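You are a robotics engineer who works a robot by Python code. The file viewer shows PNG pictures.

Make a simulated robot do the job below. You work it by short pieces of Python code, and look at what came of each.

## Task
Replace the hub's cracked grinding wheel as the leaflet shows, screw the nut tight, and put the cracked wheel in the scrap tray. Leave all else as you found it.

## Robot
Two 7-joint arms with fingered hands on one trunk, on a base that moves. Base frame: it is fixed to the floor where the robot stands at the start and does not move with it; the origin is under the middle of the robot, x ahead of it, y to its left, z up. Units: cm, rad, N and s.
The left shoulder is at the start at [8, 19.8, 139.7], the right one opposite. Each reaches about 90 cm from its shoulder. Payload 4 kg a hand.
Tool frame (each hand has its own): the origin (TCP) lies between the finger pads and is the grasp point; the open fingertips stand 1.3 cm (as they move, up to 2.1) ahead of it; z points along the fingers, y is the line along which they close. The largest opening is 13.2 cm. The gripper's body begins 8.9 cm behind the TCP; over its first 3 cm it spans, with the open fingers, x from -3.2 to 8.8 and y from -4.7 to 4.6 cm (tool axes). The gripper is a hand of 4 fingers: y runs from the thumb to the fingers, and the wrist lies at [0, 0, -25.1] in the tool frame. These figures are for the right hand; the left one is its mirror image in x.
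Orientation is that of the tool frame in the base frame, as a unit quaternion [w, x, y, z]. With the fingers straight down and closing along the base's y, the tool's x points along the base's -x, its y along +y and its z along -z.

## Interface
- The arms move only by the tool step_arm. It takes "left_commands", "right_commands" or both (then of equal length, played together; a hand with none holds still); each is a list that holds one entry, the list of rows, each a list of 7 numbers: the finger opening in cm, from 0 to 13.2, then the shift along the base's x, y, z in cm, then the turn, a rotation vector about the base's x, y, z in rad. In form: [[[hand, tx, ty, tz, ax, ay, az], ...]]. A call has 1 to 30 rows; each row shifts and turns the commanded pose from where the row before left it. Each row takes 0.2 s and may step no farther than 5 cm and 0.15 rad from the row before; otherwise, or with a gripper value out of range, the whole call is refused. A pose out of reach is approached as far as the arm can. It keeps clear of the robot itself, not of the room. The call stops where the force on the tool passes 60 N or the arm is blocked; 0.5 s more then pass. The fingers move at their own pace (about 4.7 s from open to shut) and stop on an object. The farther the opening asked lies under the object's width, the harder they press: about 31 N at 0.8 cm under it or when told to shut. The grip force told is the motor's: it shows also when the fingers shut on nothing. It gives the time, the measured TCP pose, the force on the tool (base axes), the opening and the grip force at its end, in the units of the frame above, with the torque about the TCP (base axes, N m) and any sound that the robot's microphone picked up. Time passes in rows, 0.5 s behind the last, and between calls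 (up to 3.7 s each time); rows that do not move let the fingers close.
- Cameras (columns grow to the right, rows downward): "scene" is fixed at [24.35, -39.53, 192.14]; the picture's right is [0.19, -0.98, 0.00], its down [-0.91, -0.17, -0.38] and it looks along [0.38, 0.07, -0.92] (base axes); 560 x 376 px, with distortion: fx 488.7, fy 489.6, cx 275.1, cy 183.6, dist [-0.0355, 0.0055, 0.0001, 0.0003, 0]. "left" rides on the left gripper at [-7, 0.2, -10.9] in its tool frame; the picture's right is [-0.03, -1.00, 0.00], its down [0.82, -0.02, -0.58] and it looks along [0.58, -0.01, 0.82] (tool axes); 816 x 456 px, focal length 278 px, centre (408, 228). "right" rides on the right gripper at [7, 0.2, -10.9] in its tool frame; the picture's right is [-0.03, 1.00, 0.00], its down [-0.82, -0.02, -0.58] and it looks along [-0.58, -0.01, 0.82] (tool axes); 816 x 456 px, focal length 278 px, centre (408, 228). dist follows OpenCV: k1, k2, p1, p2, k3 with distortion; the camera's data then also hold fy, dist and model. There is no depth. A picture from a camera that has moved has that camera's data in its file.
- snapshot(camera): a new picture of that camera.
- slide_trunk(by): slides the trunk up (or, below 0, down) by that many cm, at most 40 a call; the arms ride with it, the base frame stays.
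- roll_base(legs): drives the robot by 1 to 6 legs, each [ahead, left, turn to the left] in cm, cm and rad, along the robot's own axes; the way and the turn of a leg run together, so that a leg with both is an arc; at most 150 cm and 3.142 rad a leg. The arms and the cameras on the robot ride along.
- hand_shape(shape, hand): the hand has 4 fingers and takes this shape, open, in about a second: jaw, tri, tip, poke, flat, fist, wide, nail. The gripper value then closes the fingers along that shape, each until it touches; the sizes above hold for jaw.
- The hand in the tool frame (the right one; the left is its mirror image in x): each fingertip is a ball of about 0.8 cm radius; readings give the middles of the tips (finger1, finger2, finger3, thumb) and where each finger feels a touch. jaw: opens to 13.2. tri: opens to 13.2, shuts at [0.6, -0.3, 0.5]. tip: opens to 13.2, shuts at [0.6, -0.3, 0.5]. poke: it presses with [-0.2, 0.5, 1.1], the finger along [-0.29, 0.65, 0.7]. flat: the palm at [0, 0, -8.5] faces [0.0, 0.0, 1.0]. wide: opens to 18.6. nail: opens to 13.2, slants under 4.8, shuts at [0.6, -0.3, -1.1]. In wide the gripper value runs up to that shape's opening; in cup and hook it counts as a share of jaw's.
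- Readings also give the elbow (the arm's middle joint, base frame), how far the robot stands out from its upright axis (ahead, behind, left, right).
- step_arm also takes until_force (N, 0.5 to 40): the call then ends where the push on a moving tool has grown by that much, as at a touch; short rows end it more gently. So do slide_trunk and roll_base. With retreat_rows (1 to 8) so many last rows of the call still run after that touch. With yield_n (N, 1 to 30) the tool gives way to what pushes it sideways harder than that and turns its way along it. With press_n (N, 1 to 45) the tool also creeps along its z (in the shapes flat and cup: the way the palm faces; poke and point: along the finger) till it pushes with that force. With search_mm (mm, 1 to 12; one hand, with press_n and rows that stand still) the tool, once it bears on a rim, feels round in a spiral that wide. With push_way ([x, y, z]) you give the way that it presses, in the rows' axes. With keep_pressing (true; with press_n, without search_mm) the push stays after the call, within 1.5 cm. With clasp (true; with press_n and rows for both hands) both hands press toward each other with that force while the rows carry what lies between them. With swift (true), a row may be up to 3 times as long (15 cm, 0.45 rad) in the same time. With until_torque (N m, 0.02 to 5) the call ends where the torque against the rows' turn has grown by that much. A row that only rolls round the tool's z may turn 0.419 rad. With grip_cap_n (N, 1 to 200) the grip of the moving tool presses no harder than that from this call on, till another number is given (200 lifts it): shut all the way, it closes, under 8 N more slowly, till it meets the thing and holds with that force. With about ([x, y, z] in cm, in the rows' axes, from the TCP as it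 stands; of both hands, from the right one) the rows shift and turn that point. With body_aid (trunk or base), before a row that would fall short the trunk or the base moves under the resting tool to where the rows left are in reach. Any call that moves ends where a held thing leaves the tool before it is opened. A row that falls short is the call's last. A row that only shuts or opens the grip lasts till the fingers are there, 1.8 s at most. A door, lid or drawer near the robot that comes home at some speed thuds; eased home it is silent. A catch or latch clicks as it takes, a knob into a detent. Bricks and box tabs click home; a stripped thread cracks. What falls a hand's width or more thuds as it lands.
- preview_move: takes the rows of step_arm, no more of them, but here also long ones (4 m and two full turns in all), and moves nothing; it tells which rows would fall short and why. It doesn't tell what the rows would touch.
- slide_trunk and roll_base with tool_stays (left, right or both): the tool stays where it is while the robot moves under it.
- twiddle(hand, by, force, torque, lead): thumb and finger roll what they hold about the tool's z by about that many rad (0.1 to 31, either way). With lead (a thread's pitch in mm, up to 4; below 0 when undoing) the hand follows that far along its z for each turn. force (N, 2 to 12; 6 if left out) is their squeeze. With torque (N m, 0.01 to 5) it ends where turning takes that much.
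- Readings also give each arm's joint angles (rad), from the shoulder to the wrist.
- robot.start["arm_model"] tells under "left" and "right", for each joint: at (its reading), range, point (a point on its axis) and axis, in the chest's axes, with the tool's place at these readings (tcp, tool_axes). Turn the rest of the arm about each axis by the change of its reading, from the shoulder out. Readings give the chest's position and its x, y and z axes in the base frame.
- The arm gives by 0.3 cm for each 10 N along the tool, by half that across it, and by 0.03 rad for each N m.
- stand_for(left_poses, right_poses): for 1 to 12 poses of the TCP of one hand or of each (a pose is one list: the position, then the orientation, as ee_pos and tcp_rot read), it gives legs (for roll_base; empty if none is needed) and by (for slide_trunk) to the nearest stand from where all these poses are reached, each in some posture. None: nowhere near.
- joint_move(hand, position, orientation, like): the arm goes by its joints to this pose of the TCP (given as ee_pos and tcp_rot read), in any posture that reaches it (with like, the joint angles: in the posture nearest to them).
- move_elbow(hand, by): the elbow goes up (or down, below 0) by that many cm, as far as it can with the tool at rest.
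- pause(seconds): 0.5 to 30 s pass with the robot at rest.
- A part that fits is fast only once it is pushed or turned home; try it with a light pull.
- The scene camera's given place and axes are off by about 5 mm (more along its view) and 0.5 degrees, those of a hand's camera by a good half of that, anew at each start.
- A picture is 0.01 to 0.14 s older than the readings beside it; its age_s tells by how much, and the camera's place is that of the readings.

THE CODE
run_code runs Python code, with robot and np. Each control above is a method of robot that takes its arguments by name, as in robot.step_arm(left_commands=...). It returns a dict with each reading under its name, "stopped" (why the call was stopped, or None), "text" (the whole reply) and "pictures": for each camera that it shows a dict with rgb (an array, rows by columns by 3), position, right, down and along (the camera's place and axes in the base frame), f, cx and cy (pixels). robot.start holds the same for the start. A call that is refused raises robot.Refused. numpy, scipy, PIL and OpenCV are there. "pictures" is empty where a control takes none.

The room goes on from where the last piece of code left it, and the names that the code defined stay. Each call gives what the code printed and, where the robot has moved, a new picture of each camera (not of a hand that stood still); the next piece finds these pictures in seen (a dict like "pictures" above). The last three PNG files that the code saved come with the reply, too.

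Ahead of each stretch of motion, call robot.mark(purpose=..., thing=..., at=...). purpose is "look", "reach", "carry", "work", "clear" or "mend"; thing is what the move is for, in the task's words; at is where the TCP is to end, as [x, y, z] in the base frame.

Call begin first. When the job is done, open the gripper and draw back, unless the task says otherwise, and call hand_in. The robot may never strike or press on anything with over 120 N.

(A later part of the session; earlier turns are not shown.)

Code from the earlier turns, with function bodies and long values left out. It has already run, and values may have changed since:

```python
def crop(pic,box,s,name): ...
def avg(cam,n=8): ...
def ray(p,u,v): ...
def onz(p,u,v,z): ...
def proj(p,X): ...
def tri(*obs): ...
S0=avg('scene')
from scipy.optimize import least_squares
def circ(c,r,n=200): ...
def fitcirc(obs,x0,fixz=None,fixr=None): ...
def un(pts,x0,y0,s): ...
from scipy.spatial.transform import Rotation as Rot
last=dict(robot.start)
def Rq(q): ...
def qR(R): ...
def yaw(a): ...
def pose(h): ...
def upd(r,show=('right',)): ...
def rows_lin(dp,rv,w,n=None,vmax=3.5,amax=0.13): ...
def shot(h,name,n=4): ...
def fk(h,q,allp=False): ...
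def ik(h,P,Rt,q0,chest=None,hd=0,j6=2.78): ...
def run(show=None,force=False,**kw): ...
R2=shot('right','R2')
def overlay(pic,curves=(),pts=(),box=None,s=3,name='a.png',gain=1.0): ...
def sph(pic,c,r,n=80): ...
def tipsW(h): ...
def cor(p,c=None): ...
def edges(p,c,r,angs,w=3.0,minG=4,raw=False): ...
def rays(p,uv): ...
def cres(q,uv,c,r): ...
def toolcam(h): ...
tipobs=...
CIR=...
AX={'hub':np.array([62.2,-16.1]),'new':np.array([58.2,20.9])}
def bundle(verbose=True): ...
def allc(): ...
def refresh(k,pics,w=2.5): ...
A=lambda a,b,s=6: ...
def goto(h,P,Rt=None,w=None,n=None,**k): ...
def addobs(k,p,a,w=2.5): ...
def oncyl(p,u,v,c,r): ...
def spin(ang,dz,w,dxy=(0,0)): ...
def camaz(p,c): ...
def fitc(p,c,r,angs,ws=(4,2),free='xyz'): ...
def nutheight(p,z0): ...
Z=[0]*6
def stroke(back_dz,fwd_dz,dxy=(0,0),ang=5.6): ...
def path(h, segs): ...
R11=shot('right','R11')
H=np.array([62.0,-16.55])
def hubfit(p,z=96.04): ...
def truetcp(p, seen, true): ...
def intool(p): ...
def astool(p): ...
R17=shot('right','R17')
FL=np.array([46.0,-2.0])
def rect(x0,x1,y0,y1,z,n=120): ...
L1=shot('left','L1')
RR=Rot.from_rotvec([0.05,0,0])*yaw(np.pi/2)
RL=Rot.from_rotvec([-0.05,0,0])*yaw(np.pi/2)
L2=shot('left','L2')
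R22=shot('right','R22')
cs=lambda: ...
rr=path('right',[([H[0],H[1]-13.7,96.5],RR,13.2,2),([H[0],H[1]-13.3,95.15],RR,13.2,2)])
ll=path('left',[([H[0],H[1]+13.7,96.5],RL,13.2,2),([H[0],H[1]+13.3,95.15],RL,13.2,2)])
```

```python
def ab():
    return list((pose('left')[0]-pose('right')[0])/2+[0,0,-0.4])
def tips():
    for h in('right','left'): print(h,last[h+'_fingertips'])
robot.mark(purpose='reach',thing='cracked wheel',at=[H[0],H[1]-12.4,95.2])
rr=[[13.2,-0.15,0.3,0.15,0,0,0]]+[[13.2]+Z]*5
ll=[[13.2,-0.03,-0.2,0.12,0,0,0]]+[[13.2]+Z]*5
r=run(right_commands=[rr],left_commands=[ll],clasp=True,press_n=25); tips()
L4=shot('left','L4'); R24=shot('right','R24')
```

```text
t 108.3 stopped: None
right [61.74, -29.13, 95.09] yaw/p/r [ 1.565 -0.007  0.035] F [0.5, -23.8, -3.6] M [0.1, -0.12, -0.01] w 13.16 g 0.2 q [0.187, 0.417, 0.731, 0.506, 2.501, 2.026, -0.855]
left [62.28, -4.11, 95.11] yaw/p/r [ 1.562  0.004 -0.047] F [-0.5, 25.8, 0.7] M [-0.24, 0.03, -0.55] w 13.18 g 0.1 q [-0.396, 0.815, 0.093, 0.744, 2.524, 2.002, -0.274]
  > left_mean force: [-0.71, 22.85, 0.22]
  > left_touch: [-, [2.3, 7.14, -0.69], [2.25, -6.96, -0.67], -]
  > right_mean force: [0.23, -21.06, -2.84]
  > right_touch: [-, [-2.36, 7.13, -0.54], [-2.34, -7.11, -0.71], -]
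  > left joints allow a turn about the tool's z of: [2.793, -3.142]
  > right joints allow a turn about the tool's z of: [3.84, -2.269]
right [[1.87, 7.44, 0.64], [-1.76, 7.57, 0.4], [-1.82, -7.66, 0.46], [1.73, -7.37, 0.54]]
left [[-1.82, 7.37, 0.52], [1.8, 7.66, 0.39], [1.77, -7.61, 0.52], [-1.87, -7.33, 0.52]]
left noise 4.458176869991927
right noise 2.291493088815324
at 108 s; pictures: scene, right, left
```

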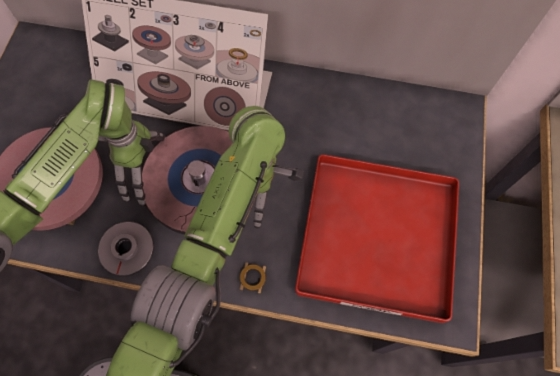

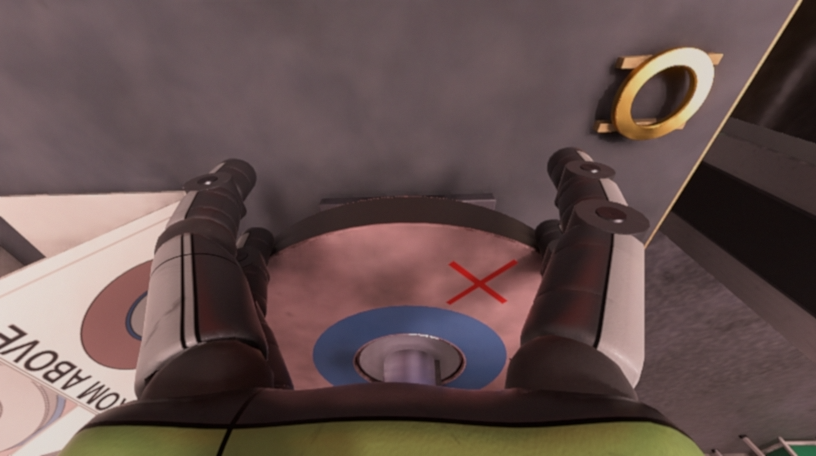

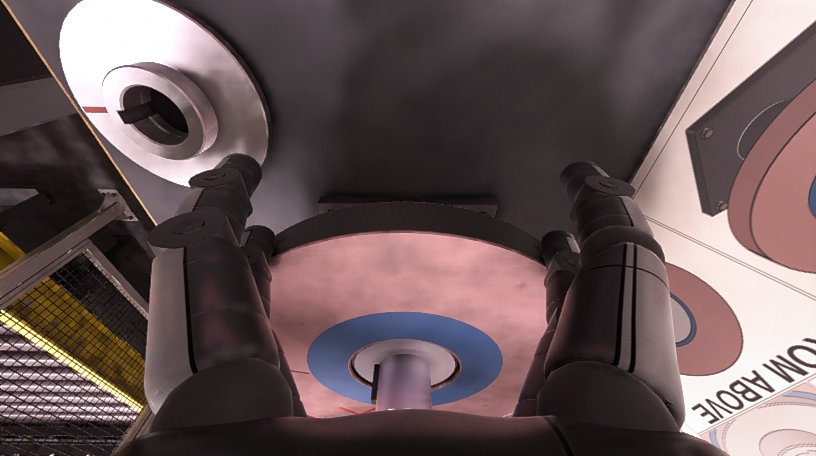

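```python
TR=np.array([59.55,-57.7])
robot.mark(purpose='carry',thing='cracked wheel',at=[TR[0],TR[1]-12.5,87])
def both(rows,f=32,**k):
    r=run(right_commands=[rows],left_commands=[rows],clasp=True,press_n=f,about=ab(),**k); tips(); return r
r=both([[13.2]+Z]+rows_lin([0,0,1.5],[0,0,0],13.2,4))
L5=shot('left','L5'); R25=shot('right','R25')
def wheelin(p,c0,r=6.78,ws=(6,2.5)):
    a=camaz(p,np.array(c0)); q=cor(p); v=np.array(c0,float)
    for w in ws:
        e1=edges(p,v+[0,0,.08],r,a+A(-110,111,5),w); e2=edges(p,v,12.5,a+A(-28,29,2),w)
        s=least_squares(lambda x:np.r_[cres(q,e1,x+[0,0,.08],r),cres(q,e2,x,12.5)],v,loss='soft_l1',f_scale=.4);v=s.x
    t=truetcp(p,v,v)
    print(p['name'],'wheel top centre',v.round(2),'from TCP',(v-t).round(2),round(float(np.median(abs(s.fun))),2)); return v
for p_,z in((L4,96.04),(R24,96.04),(L5,97.2),(R25,97.2)): wheelin(p_,[*H,z])
```

```text
t 109.8 stopped: None
right [61.88, -28.91, 96.28] yaw/p/r [ 1.569 -0.     0.028] F [0.7, -30.8, -10.9] M [-0.08, 0.05, 0.12] w 13.17 g 0.0 q [0.182, 0.396, 0.778, 0.508, 2.466, 2.073, -0.878]
left [62.13, -4.04, 95.75] yaw/p/r [ 1.565  0.01  -0.033] F [-1.5, 32.9, -12.0] M [0.01, -0.15, -0.52] w 13.18 g 0.2 q [-0.401, 0.791, 0.127, 0.766, 2.48, 2.061, -0.297]
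  > left_touch: [-, [2.17, 7.01, -0.65], [2.2, -7.06, -0.73], -]
  > right_touch: [-, [-2.21, 7.1, -0.49], [-2.23, -7.06, -0.51], -]
  > left joints allow a turn about the tool's z of: [2.793, -3.142]
  > right joints allow a turn about the tool's z of: [4.014, -2.269]
right [[1.87, 7.44, 0.64], [-1.76, 7.57, 0.4], [-1.82, -7.66, 0.46], [1.73, -7.37, 0.54]]
left [[-1.82, 7.37, 0.52], [1.75, 7.47, 0.48], [1.77, -7.61, 0.52], [-1.87, -7.33, 0.52]]
left noise 3.1627137788264905
right noise 5.448120846298575
L4 wheel top centre [ 61.83 -16.6   95.99] from TCP [ -0.19 -12.64   0.87] 0.68
R24 wheel top centre [ 61.87 -16.61  96.01] from TCP [ 0.07 12.49  0.83] 0.22
L5 wheel top centre [ 62.08 -16.68  96.75] from TCP [ -0.06 -12.72   0.95] 0.17
R25 wheel top centre [ 62.05 -16.43  96.72] from TCP [ 0.08 12.6   0.49] 0.32
at 110 s; pictures: scene, right, left
```

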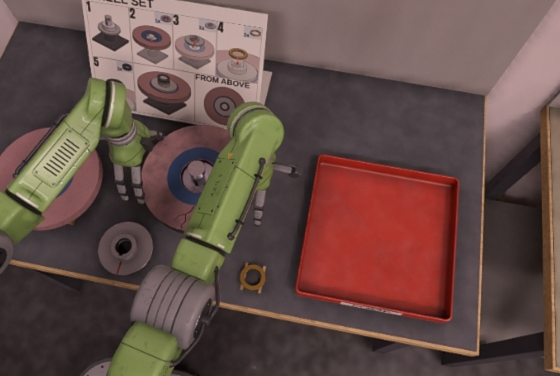

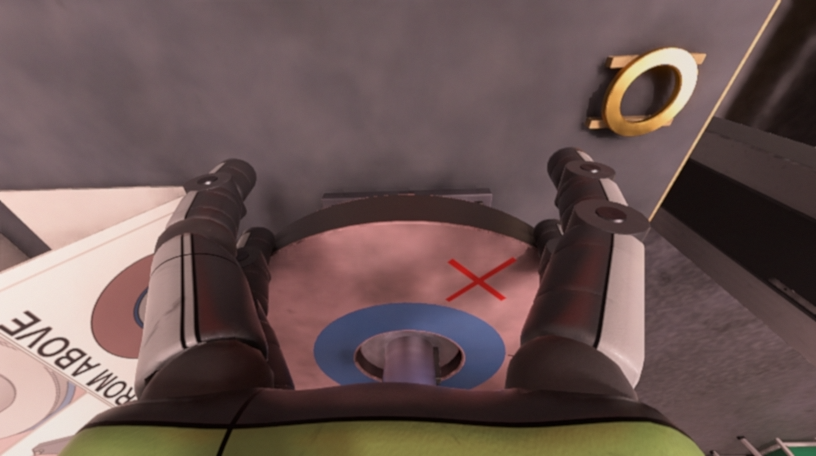

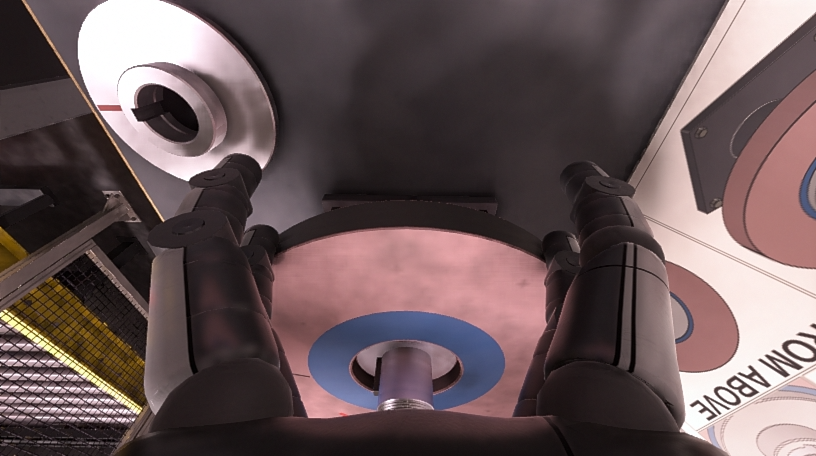

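```python
def both2(rr,ll,f=32,**k):
    r=run(right_commands=[rr],left_commands=[ll],clasp=True,press_n=f,about=ab(),**k); tips(); return r
r=both2(rows_lin([0,0,2],[0,0,0],13.2,3)+rows_lin([0,0,6.2],[0,0,0],13.2,5),rows_lin([0,0,2.35],[0,0,0],13.2,3)+rows_lin([0,0,6.2],[0,0,0],13.2,5),34)
L6=shot('left','L6'); R26=shot('right','R26')
for p_,z in((L6,105),(R26,105)): wheelin(p_,[*H,z])
print(last['stands out'],last['robot x, y, heading'],last['left_elbow'],last['right_elbow'])
```

```text
t 111.9 stopped: None
right [61.95, -29.15, 104.52] yaw/p/r [ 1.565 -0.003  0.025] F [2.3, -35.3, -11.8] M [-0.02, -0.02, 0.04] w 13.17 g 0.0 q [0.183, 0.393, 0.993, 0.452, 2.314, 2.316, -1.023]
left [62.16, -4.05, 104.19] yaw/p/r [ 1.562  0.009 -0.031] F [-1.8, 34.9, -12.0] M [0.03, 0.04, -0.6] w 13.15 g 0.2 q [-0.401, 0.761, 0.332, 0.789, 2.274, 2.386, -0.497]
  > left_touch: [-, [2.19, 7.05, -0.55], [2.26, -6.97, -0.55], -]
  > right_touch: [-, [-2.27, 6.99, -0.45], [-2.2, -7.08, -0.62], -]
  > left joints allow a turn about the tool's z of: [2.618, -3.491]
  > right joints allow a turn about the tool's z of: [4.363, -2.094]
right [[1.87, 7.44, 0.64], [-1.79, 7.52, 0.46], [-1.82, -7.66, 0.46], [1.73, -7.37, 0.54]]
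left [[-1.82, 7.37, 0.52], [1.75, 7.47, 0.48], [1.74, -7.46, 0.5], [-1.87, -7.33, 0.52]]
left noise 1.9682586335873913
right noise 2.6326603337197207
L6 wheel top centre [ 62.05 -16.69 105.01] from TCP [ -0.14 -12.54   0.77] 0.32
R26 wheel top centre [ 62.03 -16.71 104.99] from TCP [ 0.13 12.48  0.65] 0.21
[70.6, 27.5, 28.4, 38.9] [0.03, 0.38, -0.0] [33.9, 8.74, 123.73] [31.1, -23.84, 125.46]
at 112 s; pictures: scene, right, left
```

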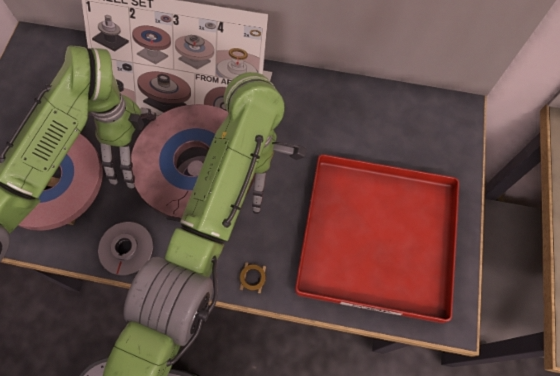

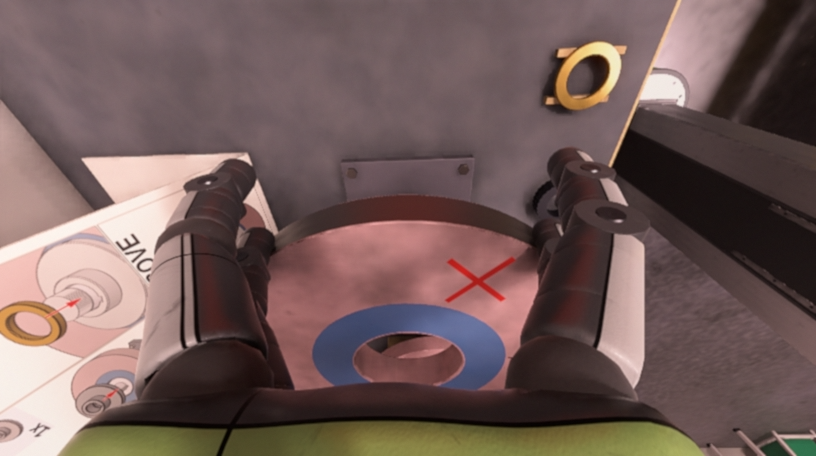

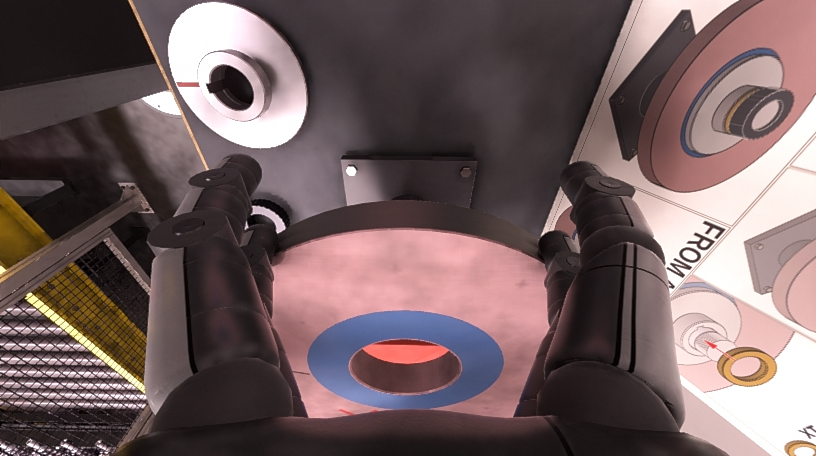

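```python
r=upd(robot.roll_base(legs=[[0,-41.0,0]]),('right','left')); tips(); print(last['robot x, y, heading'],last['chest position'])
L7=shot('left','L7'); R27=shot('right','R27')
def mid(): return (pose('left')[0]+pose('right')[0])/2
for p_ in(L7,R27): wheelin(p_,mid()+[0,0,.7])
tr=lambda:[rect(42.9,76.1,-74.3,-41.1,88.5),rect(42.9,76.1,-74.3,-41.1,85.0)]
overlay(cor(L7),tr(),[],(100,0,716,300),2.2,'a.png');overlay(cor(R27),tr(),[],(100,0,716,300),2.2,'b.png')
S5=avg('scene',4); crop(S5,(150,130,250,230),10,'c.png')
```

```text
t 115.4 stopped: None
right [61.95, -70.6, 104.25] yaw/p/r [ 1.562 -0.003  0.025] F [1.1, -33.8, -11.2] M [-0.03, -0.07, 0.02] w 13.16 g 0.0 q [0.183, 0.394, 0.986, 0.454, 2.318, 2.313, -1.018]
left [62.14, -45.34, 104.08] yaw/p/r [ 1.56   0.011 -0.031] F [-1.8, 33.9, -11.9] M [0.06, 0.04, -0.62] w 13.2 g 0.0 q [-0.401, 0.766, 0.328, 0.784, 2.276, 2.386, -0.499]
  > left_touch: [-, [2.22, 7.05, -0.49], [2.19, -7.03, -0.58], -]
  > right_touch: [-, [-2.26, 7.0, -0.58], [-2.29, -7.02, -0.54], -]
right [[1.87, 7.44, 0.64], [-1.79, 7.52, 0.46], [-1.76, -7.44, 0.58], [1.73, -7.37, 0.54]]
left [[-1.82, 7.37, 0.52], [1.75, 7.47, 0.48], [1.74, -7.46, 0.5], [-1.87, -7.33, 0.52]]
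[-0.07, -41.08, 0.002] [0.81, -41.62, 140.6]
left noise 3.737472366401273
right noise 4.968465200303822
L7 wheel top centre [ 62.18 -57.87 104.85] from TCP [ -0.14 -12.6    0.71] 0.37
R27 wheel top centre [ 62.06 -57.83 105.05] from TCP [ 0.11 12.48  0.63] 0.33
scene noise 0.6031773243613321
at 116 s; pictures: scene, right, left, a.png, b.png, c.png
```

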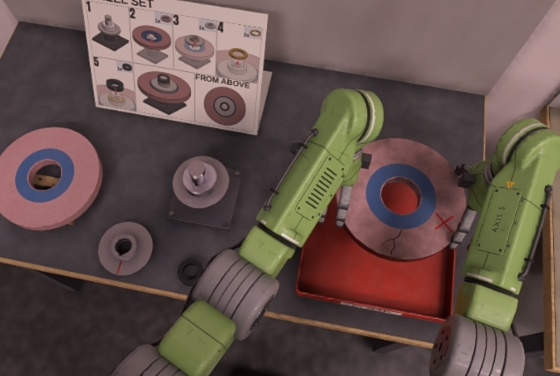

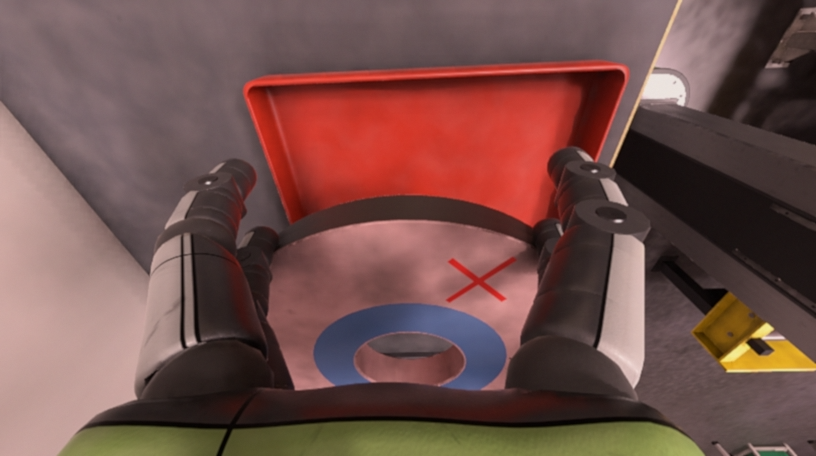

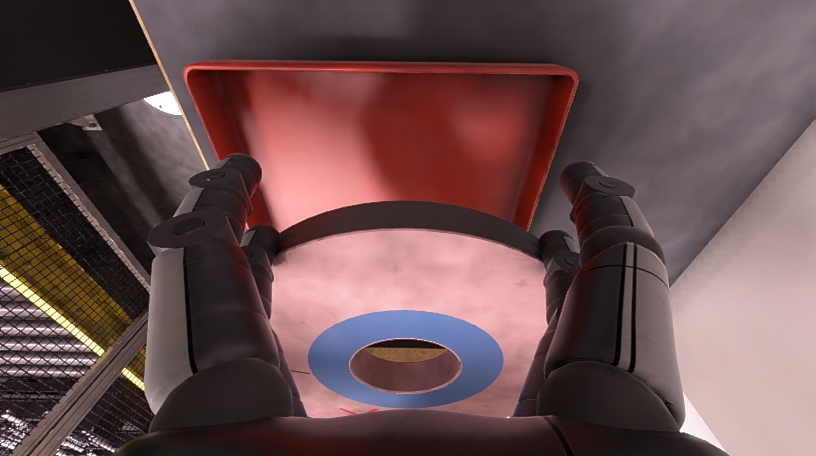

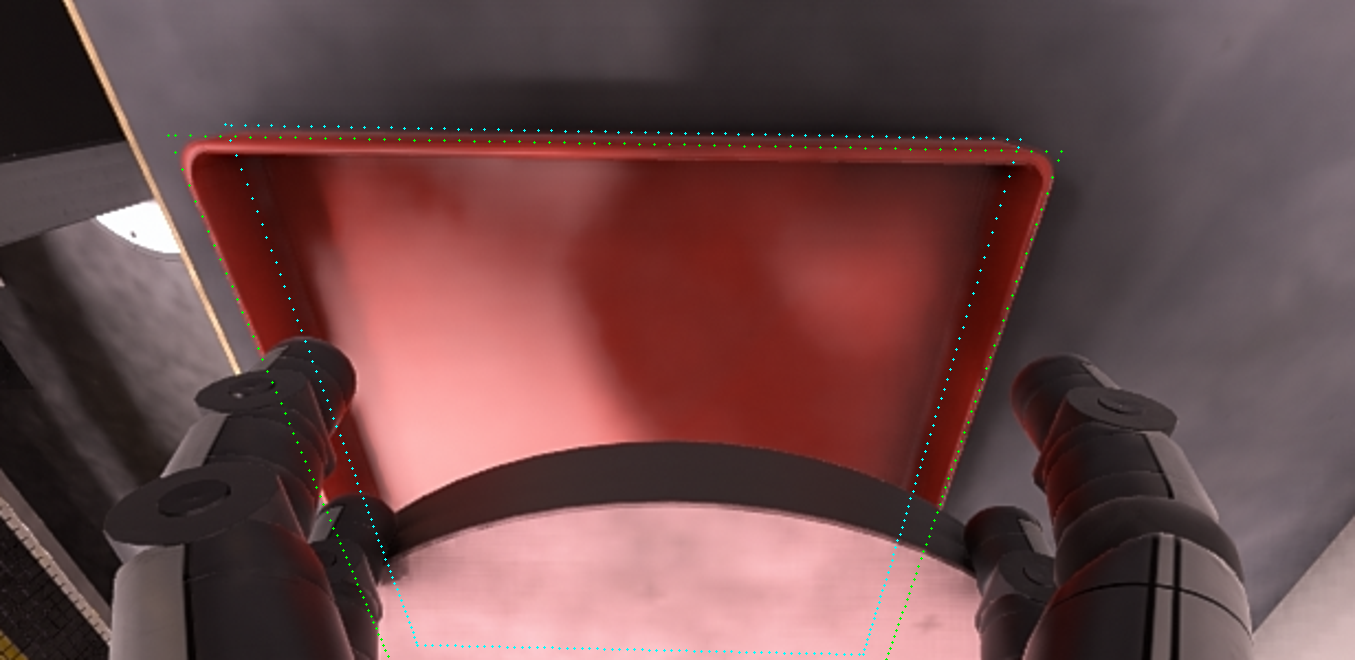

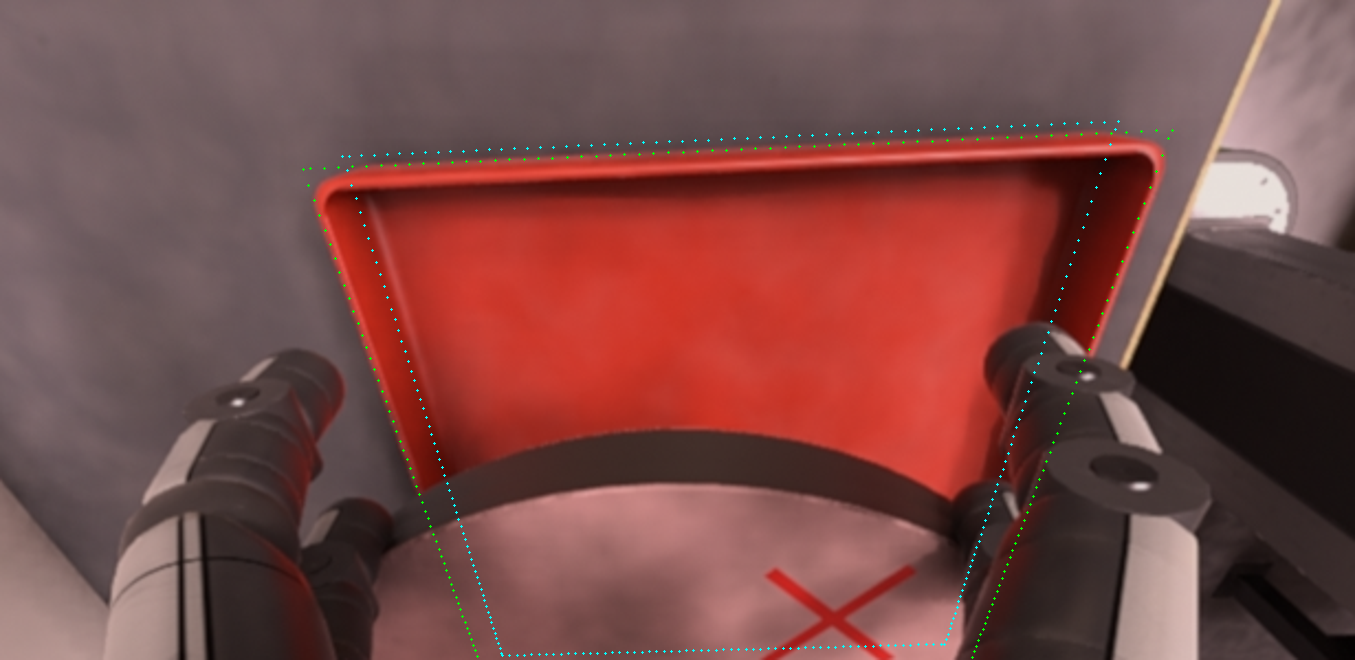

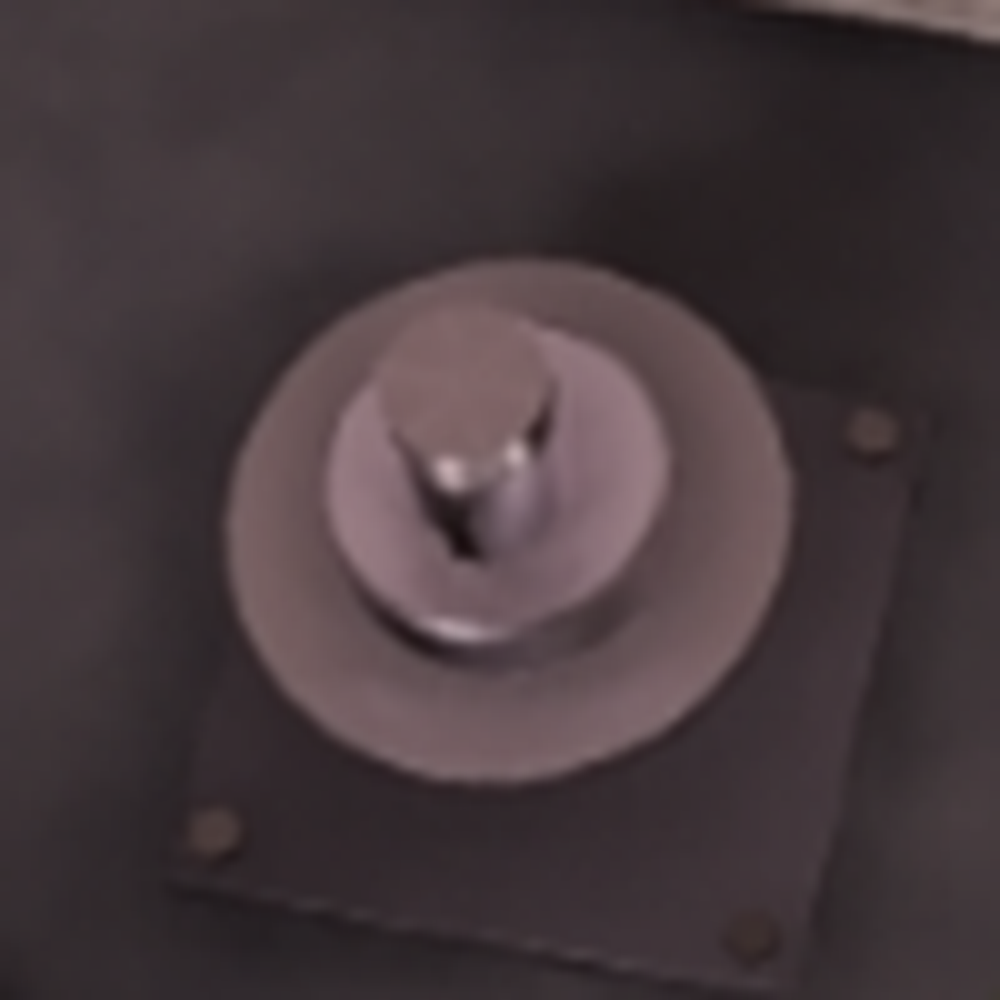

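```python
print(onz(cor(L7),100+650/2.2,160/2.2,88.5),onz(cor(R27),100+700/2.2,174/2.2,88.5))
d=np.array([59.0,-57.65,91.2])-mid()
r=both(rows_lin(d,[0,0,0],13.2,7),34)
L8=shot('left','L8'); R28=shot('right','R28')
for p_ in(L8,R28): wheelin(p_,mid()+[0,0,.7])
tr=lambda:[rect(43.6,75.5,-73.5,-41.8,88.5)]
overlay(cor(L8),tr(),[],(100,0,716,300),2.2,'a.png');overlay(cor(R28),tr(),[],(100,0,716,300),2.2,'b.png')
```

```text
[ 60.8502645  -41.61326164  88.5       ] [ 60.67677981 -73.52994818  88.5       ]
t 117.7 stopped: None
right [59.04, -69.98, 91.59] yaw/p/r [ 1.571e+00 -1.000e-03  2.400e-02] F [0.9, -35.8, -12.6] M [-0.16, -0.08, 0.22] w 13.17 g 0.0 q [0.185, 0.246, 0.775, 0.62, 2.503, 2.002, -0.846]
left [58.78, -45.01, 91.27] yaw/p/r [ 1.568  0.017 -0.031] F [-1.0, 34.4, -11.5] M [0.06, 0.05, -0.37] w 13.2 g 0.1 q [-0.417, 0.651, 0.143, 0.857, 2.503, 2.019, -0.257]
  > left_touch: [-, [2.22, 7.01, -0.49], [2.19, -6.96, -0.72], -]
  > right_touch: [-, [-2.21, 7.04, -0.54], [-2.18, -6.95, -0.35], -]
  > left joints allow a turn about the tool's z of: [2.793, -3.142]
  > right joints allow a turn about the tool's z of: [3.84, -2.269]
right [[1.87, 7.44, 0.64], [-1.79, 7.52, 0.46], [-1.76, -7.44, 0.58], [1.73, -7.37, 0.54]]
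left [[-1.82, 7.37, 0.52], [1.74, 7.39, 0.52], [1.74, -7.46, 0.5], [-1.87, -7.33, 0.52]]
left noise 2.0813723931636545
right noise 1.7914308062427602
L8 wheel top centre [ 58.85 -57.58  91.92] from TCP [  0.04 -12.63   0.69] 0.56
R28 wheel top centre [ 58.64 -57.47  92.06] from TCP [-0.02 12.5   0.59] 0.28
at 118 s; pictures: scene, right, left, a.png, b.png
```

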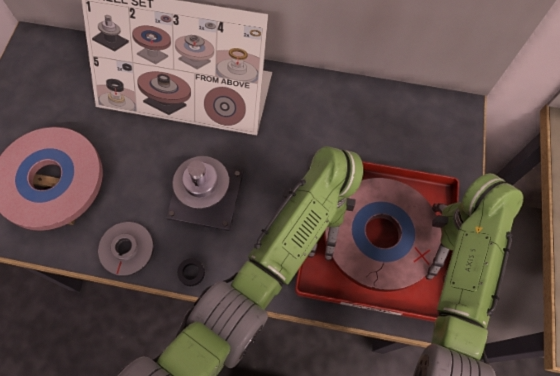

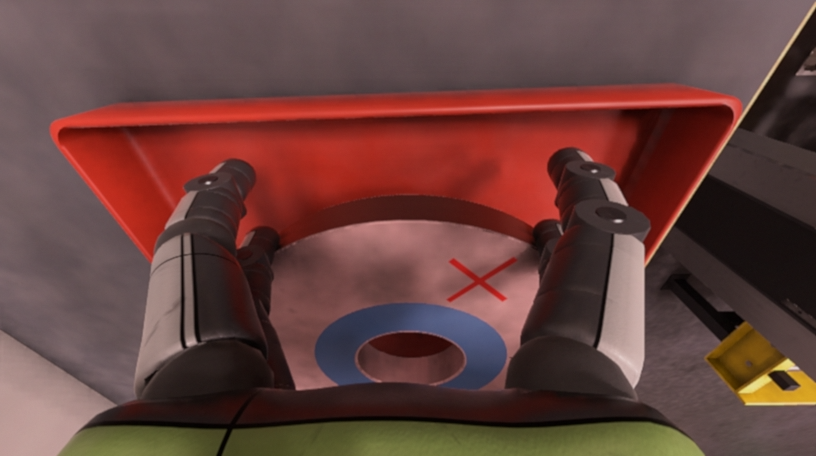

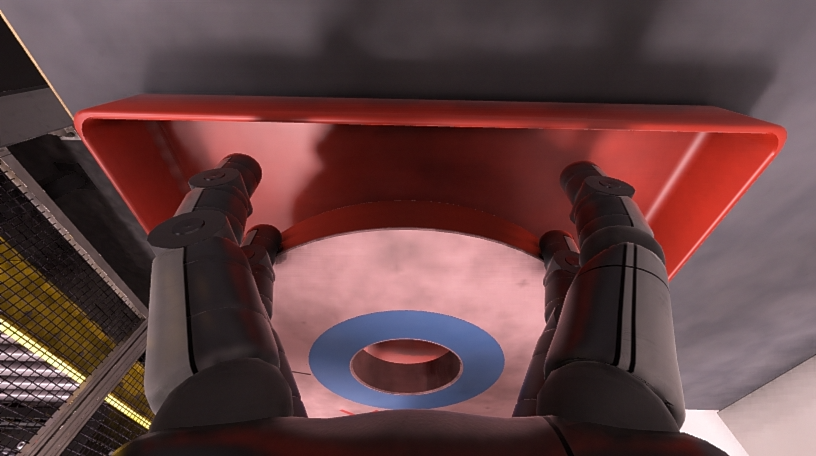

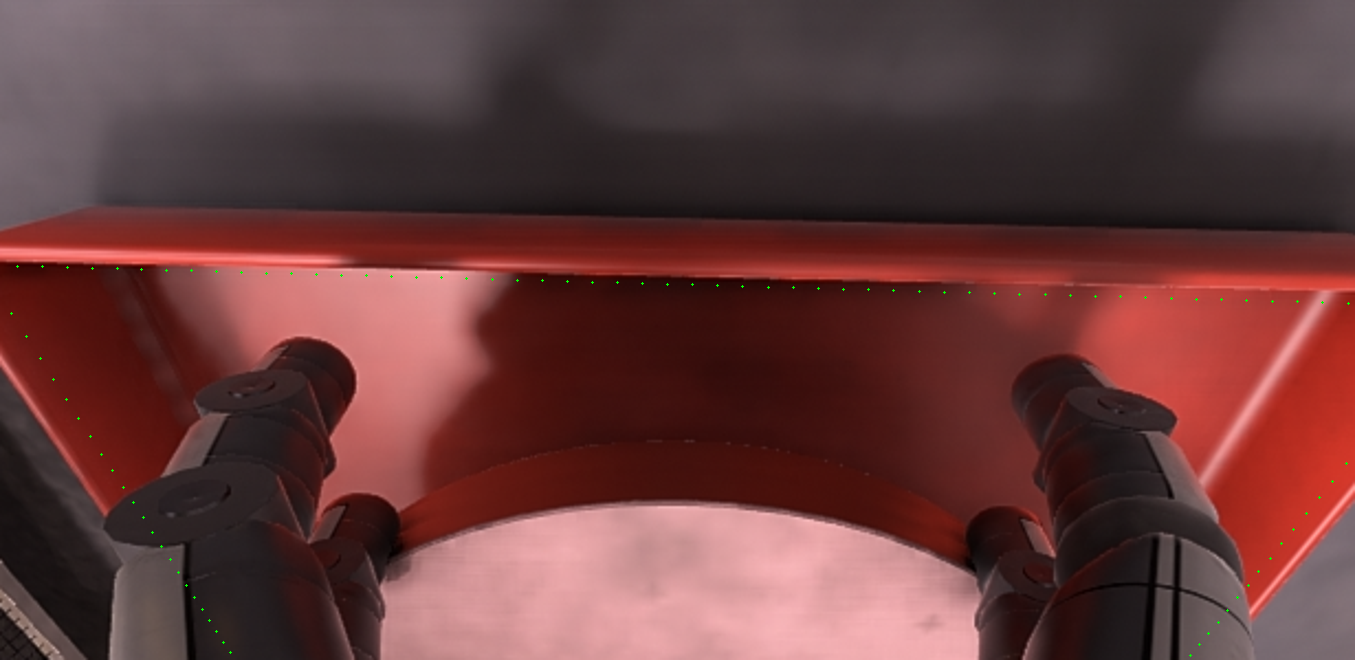

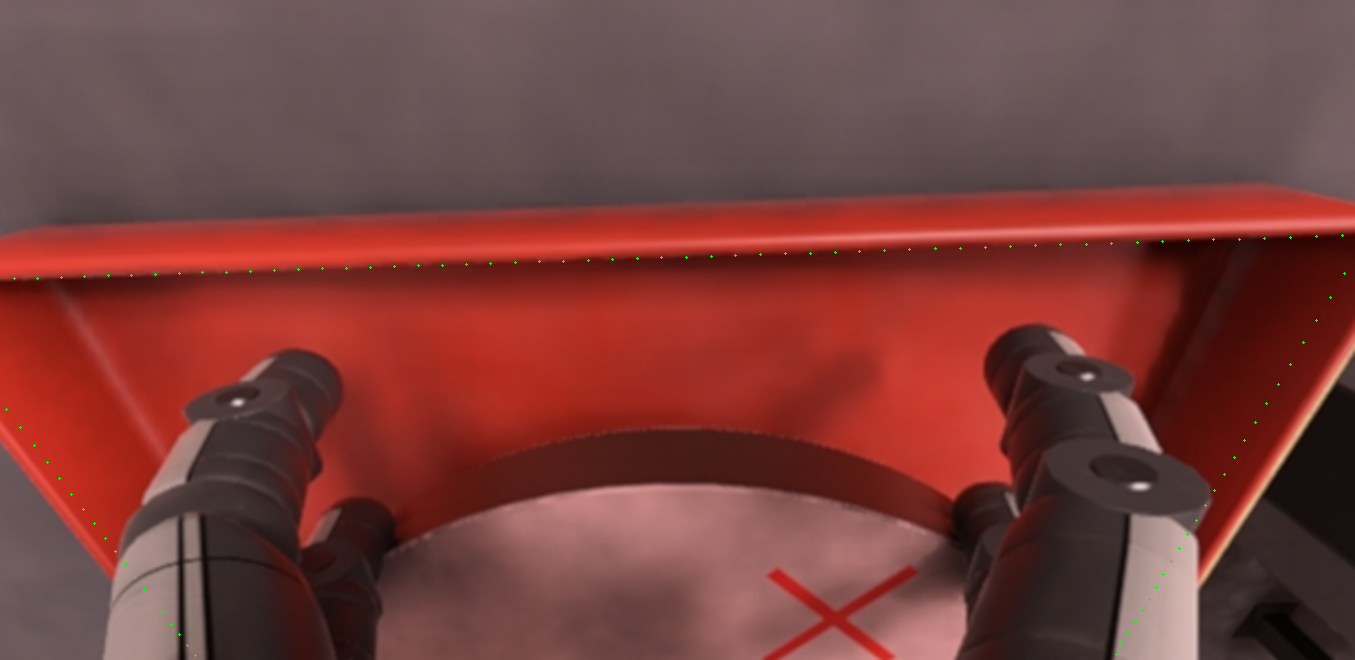

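```python
r=both(rows_lin([0.1,-0.05,-3.6],[0,0,0],13.2,6)+rows_lin([0,0,-1.3],[0,0,0],13.2,5),32,until_force=10)
L9=shot('left','L9'); R29=shot('right','R29')
for p_ in(L9,R29): wheelin(p_,mid()+[0,0,.7])
```

```text
t 120.8 stopped: None
right [58.97, -69.91, 87.03] yaw/p/r [ 1.574 -0.01   0.033] F [-0.6, -33.8, -3.0] M [0.13, 0.01, 0.24] w 13.17 g 0.0 q [0.19, 0.321, 0.613, 0.59, 2.595, 1.833, -0.771]
left [59.0, -44.95, 86.92] yaw/p/r [ 1.567  0.007 -0.041] F [-1.1, 33.6, -1.4] M [-0.15, -0.07, -0.31] w 13.18 g 0.0 q [-0.414, 0.73, 0.023, 0.74, 2.625, 1.785, -0.147]
  > left_touch: [-, [2.23, 7.04, -0.53], [2.16, -6.95, -0.64], -]
  > right_touch: [-, [-2.17, 7.01, -0.47], [-2.18, -7.03, -0.38], -]
  > left joints allow a turn about the tool's z of: [2.793, -3.142]
  > right joints allow a turn about the tool's z of: [3.84, -2.269]
right [[1.87, 7.44, 0.64], [-1.78, 7.39, 0.44], [-1.76, -7.44, 0.58], [1.73, -7.37, 0.54]]
left [[-1.82, 7.37, 0.52], [1.74, 7.39, 0.52], [1.74, -7.46, 0.5], [-1.87, -7.33, 0.52]]
left noise 1.9268124919467424
right noise 3.5303927897972236
L9 wheel top centre [ 58.93 -57.61  87.7 ] from TCP [  0.03 -12.68   0.77] 0.59
R29 wheel top centre [ 58.93 -57.57  87.81] from TCP [-0.03 12.52  0.63] 0.11
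at 121 s; pictures: scene, right, left
```

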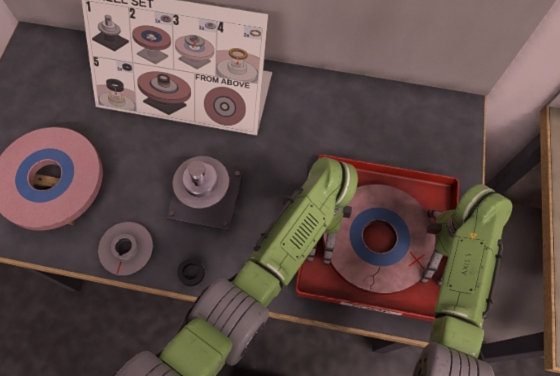

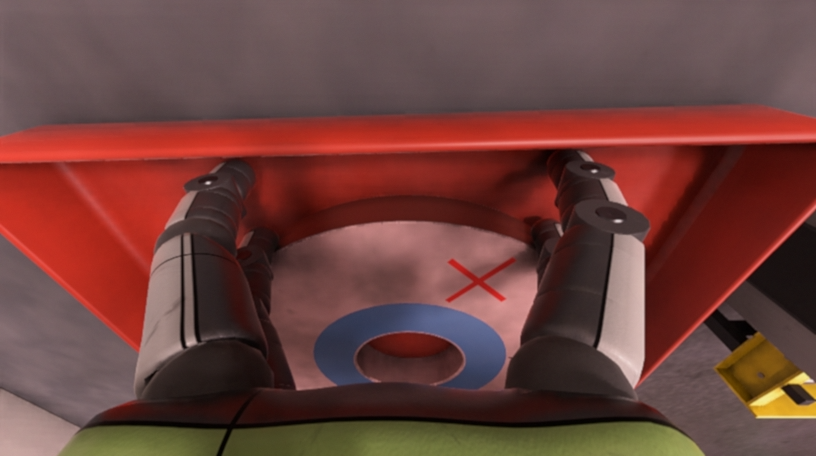

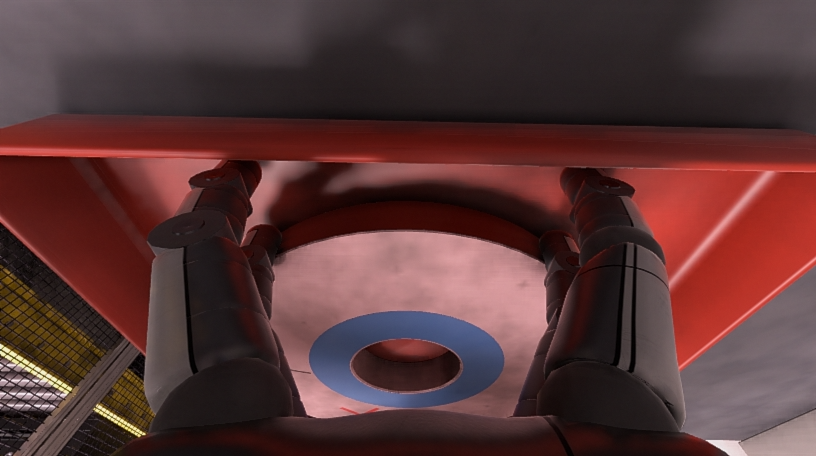

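```python
robot.mark(purpose='clear',thing='cracked wheel',at=[57,-71,104])
r=run(right_commands=[rows_lin([0,-0.6,0],[0,0,0],13.2,1)],left_commands=[rows_lin([0,0.6,0],[0,0,0],13.2,1)])
f=(last['left_wrist_force'][1]-last['right_wrist_force'][1])/2; print(f)
```

```text
t 121.5 stopped: None
right [58.95, -70.13, 87.03] yaw/p/r [ 1.568 -0.009  0.037] F [-1.4, -18.7, 0.8] M [0.11, -0.1, 0.13] w 13.16 g 0.1 q [0.195, 0.326, 0.607, 0.586, 2.602, 1.834, -0.775]
left [58.94, -44.89, 87.06] yaw/p/r [ 1.568  0.007 -0.044] F [0.1, 19.0, -4.2] M [-0.04, 0.0, -0.2] w 13.22 g 0.0 q [-0.412, 0.724, 0.028, 0.747, 2.625, 1.791, -0.15]
  > left_touch: [-, [2.23, 6.96, -0.45], [2.3, -6.99, -0.3], -]
  > right_touch: [-, [-2.27, 7.02, -0.4], [-2.29, -6.98, -0.2], -]
  > left joints allow a turn about the tool's z of: [2.793, -3.142]
  > right joints allow a turn about the tool's z of: [3.84, -2.269]
18.85
at 121 s; pictures: scene
```

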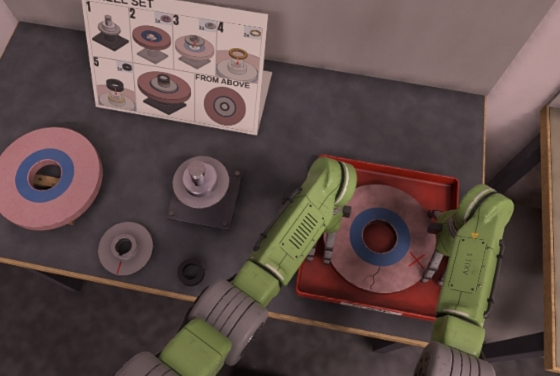

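```python
r=run(right_commands=[rows_lin([0,-0.9,0],[0,0,0],13.2,2)],left_commands=[rows_lin([0,0.9,0],[0,0,0],13.2,2)])
f=max(abs(last['left_wrist_force'][1]),abs(last['right_wrist_force'][1])); print(f)
if f<3:
    pr=pose('right')[0];pl=pose('left')[0]
    rr=path('right',[(pr+[0,0,4],None,13.2,2),([58,-71.5,104],RR,13.2,4)]);ll=path('left',[(pl+[0,0,4],None,13.2,2),([58,-43.5,104],RL,13.2,4)])
    r=run(right_commands=[rr],left_commands=[ll]); print(last['robot x, y, heading'],last['chest position'],last['trunk travel left (down, up)'])
```

```text
t 122.4 stopped: None
right [58.96, -70.71, 87.22] yaw/p/r [ 1.568 -0.006  0.04 ] F [-1.6, -9.5, 0.5] M [0.02, -0.06, 0.07] w 13.08 g 0.0 q [0.208, 0.342, 0.6, 0.574, 2.604, 1.834, -0.787]
left [59.05, -44.39, 87.43] yaw/p/r [ 1.571  0.003 -0.045] F [-0.2, 9.5, -0.4] M [0.02, 0.02, 0.01] w 13.07 g 0.1 q [-0.401, 0.702, 0.044, 0.771, 2.616, 1.813, -0.168]
  > left_touch: [-, [2.29, 6.32, 0.29], [2.35, -6.24, 0.29], -]
  > right_touch: [-, [-2.24, 6.16, 0.35], [-2.41, -6.12, 0.3], -]
  > left joints allow a turn about the tool's z of: [2.793, -3.142]
  > right joints allow a turn about the tool's z of: [3.84, -2.269]
9.5
at 122 s; pictures: scene, right, left
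```

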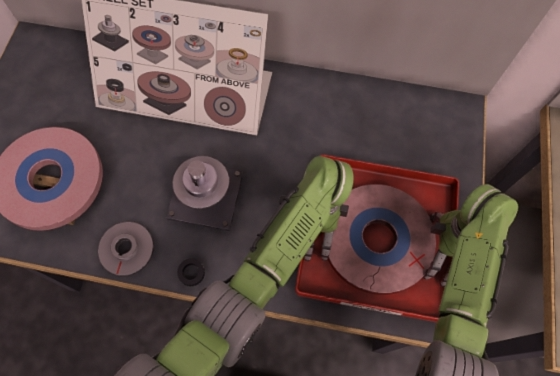

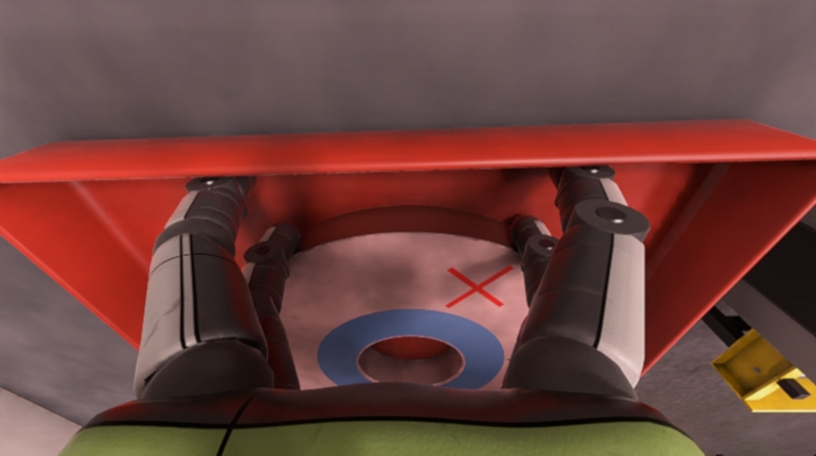

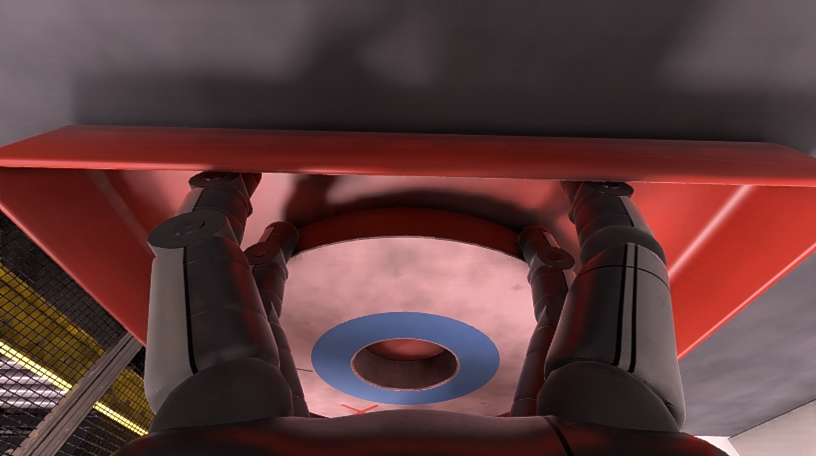

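```python
tips()
r=upd(robot.hand_shape(shape='jaw',hand='right'),('right','left')); tips()
```

```text
right [[1.87, 7.44, 0.64], [-1.76, 6.55, 0.8], [-1.77, -6.41, 0.8], [1.73, -7.37, 0.54]]
left [[-1.82, 7.37, 0.52], [1.79, 6.55, 0.79], [1.8, -6.5, 0.81], [-1.87, -7.33, 0.52]]
t 123.3 stopped: None
right [58.94, -70.17, 87.19] yaw/p/r [ 1.568 -0.003  0.042] F [0.1, -0.7, -0.6] M [0.01, -0.03, -0.01] w 13.2 g 0.0 q [0.202, 0.339, 0.6, 0.578, 2.606, 1.838, -0.782]
left [59.02, -44.38, 87.42] yaw/p/r [ 1.574  0.007 -0.05 ] F [-1.7, 5.4, -0.4] M [0.01, -0.02, -0.06] w 13.08 g 0.1 q [-0.403, 0.705, 0.044, 0.768, 2.618, 1.813, -0.166]
  > left_touch: [-, [2.35, 6.32, 0.15], [2.37, -6.31, 0.25], -]
  > right_touch: [-, -, [-2.52, -7.12, -0.54], -]
right [[1.87, 7.44, 0.64], [-1.82, 7.77, 0.43], [-1.77, -7.7, 0.43], [1.73, -7.37, 0.54]]
left [[-1.82, 7.37, 0.52], [1.78, 6.65, 0.83], [1.77, -6.65, 0.84], [-1.87, -7.33, 0.52]]
at 123 s; pictures: scene, right
```

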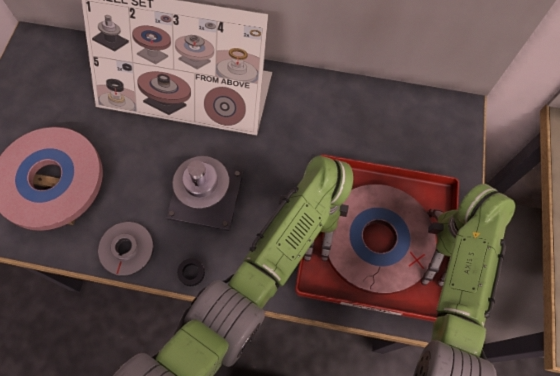

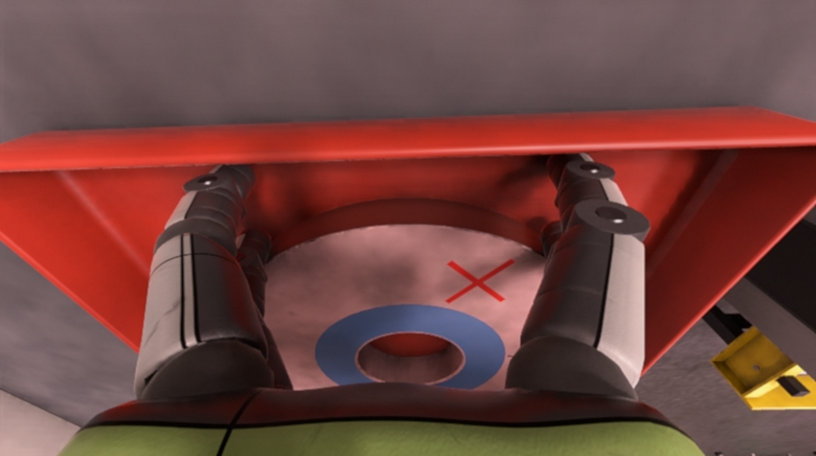

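```python
r=upd(robot.hand_shape(shape='jaw',hand='left'),('right','left')); tips()
f=max(abs(last['left_wrist_force'][1]),abs(last['right_wrist_force'][1])); print(f)
if f<4:
    pr=pose('right')[0];pl=pose('left')[0]
    rr=path('right',[([pr[0],-70.6,pr[2]+0.3],None,13.2,1),([pr[0],-70.7,90.5],None,13.2,3)]);ll=path('left',[([pl[0],-44.5,pl[2]+0.3],None,13.2,1),([pl[0],-44.4,90.5],None,13.2,3)])
    r=run(right_commands=[rr],left_commands=[ll]); tips(); print(last['robot x, y, heading'],last['chest position'],last['trunk travel left (down, up)'])
```

```text
t 124.2 stopped: None
right [58.94, -70.31, 87.11] yaw/p/r [ 1.568 -0.003  0.042] F [-0.7, -1.3, 0.2] M [-0.01, -0.01, -0.01] w 13.15 g 0.1 q [0.202, 0.339, 0.6, 0.576, 2.604, 1.838, -0.782]
left [58.89, -44.64, 87.43] yaw/p/r [ 1.572  0.003 -0.051] F [-0.4, 0.0, -0.4] M [0.01, 0.01, 0.01] w 13.2 g 0.0 q [-0.405, 0.705, 0.044, 0.77, 2.62, 1.813, -0.164]
  > right_touch: [-, [-2.35, 6.87, -0.38], [-2.47, -6.77, -0.54], -]
right [[1.87, 7.44, 0.64], [-1.8, 7.37, 0.48], [-1.73, -7.38, 0.55], [1.73, -7.37, 0.54]]
left [[-1.82, 7.37, 0.52], [1.77, 7.74, 0.32], [1.79, -7.52, 0.53], [-1.87, -7.33, 0.52]]
1.3
t 126.2 stopped: None
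right [58.96, -70.63, 90.45] yaw/p/r [ 1.568 -0.003  0.042] F [-0.6, -0.2, 0.6] M [-0.06, 0.02, 0.0] w 13.18 g 0.0 q [0.209, 0.293, 0.707, 0.602, 2.545, 1.958, -0.845]
left [59.02, -44.47, 90.67] yaw/p/r [ 1.574  0.004 -0.05 ] F [0.0, -0.2, -0.1] M [0.05, 0.01, 0.01] w 13.2 g 0.0 q [-0.403, 0.649, 0.127, 0.852, 2.545, 1.967, -0.237]
  > left joints allow a turn about the tool's z of: [2.793, -3.142]
  > right joints allow a turn about the tool's z of: [3.84, -2.269]
right [[1.87, 7.44, 0.64], [-1.8, 7.37, 0.48], [-1.73, -7.38, 0.55], [1.73, -7.37, 0.54]]
left [[-1.82, 7.37, 0.52], [1.72, 7.4, 0.59], [1.75, -7.32, 0.53], [-1.87, -7.33, 0.52]]
[-0.07, -41.07, 0.002] [0.54, -41.31, 140.49] [-81.5, 2.5]
at 126 s; pictures: scene, right, left
```

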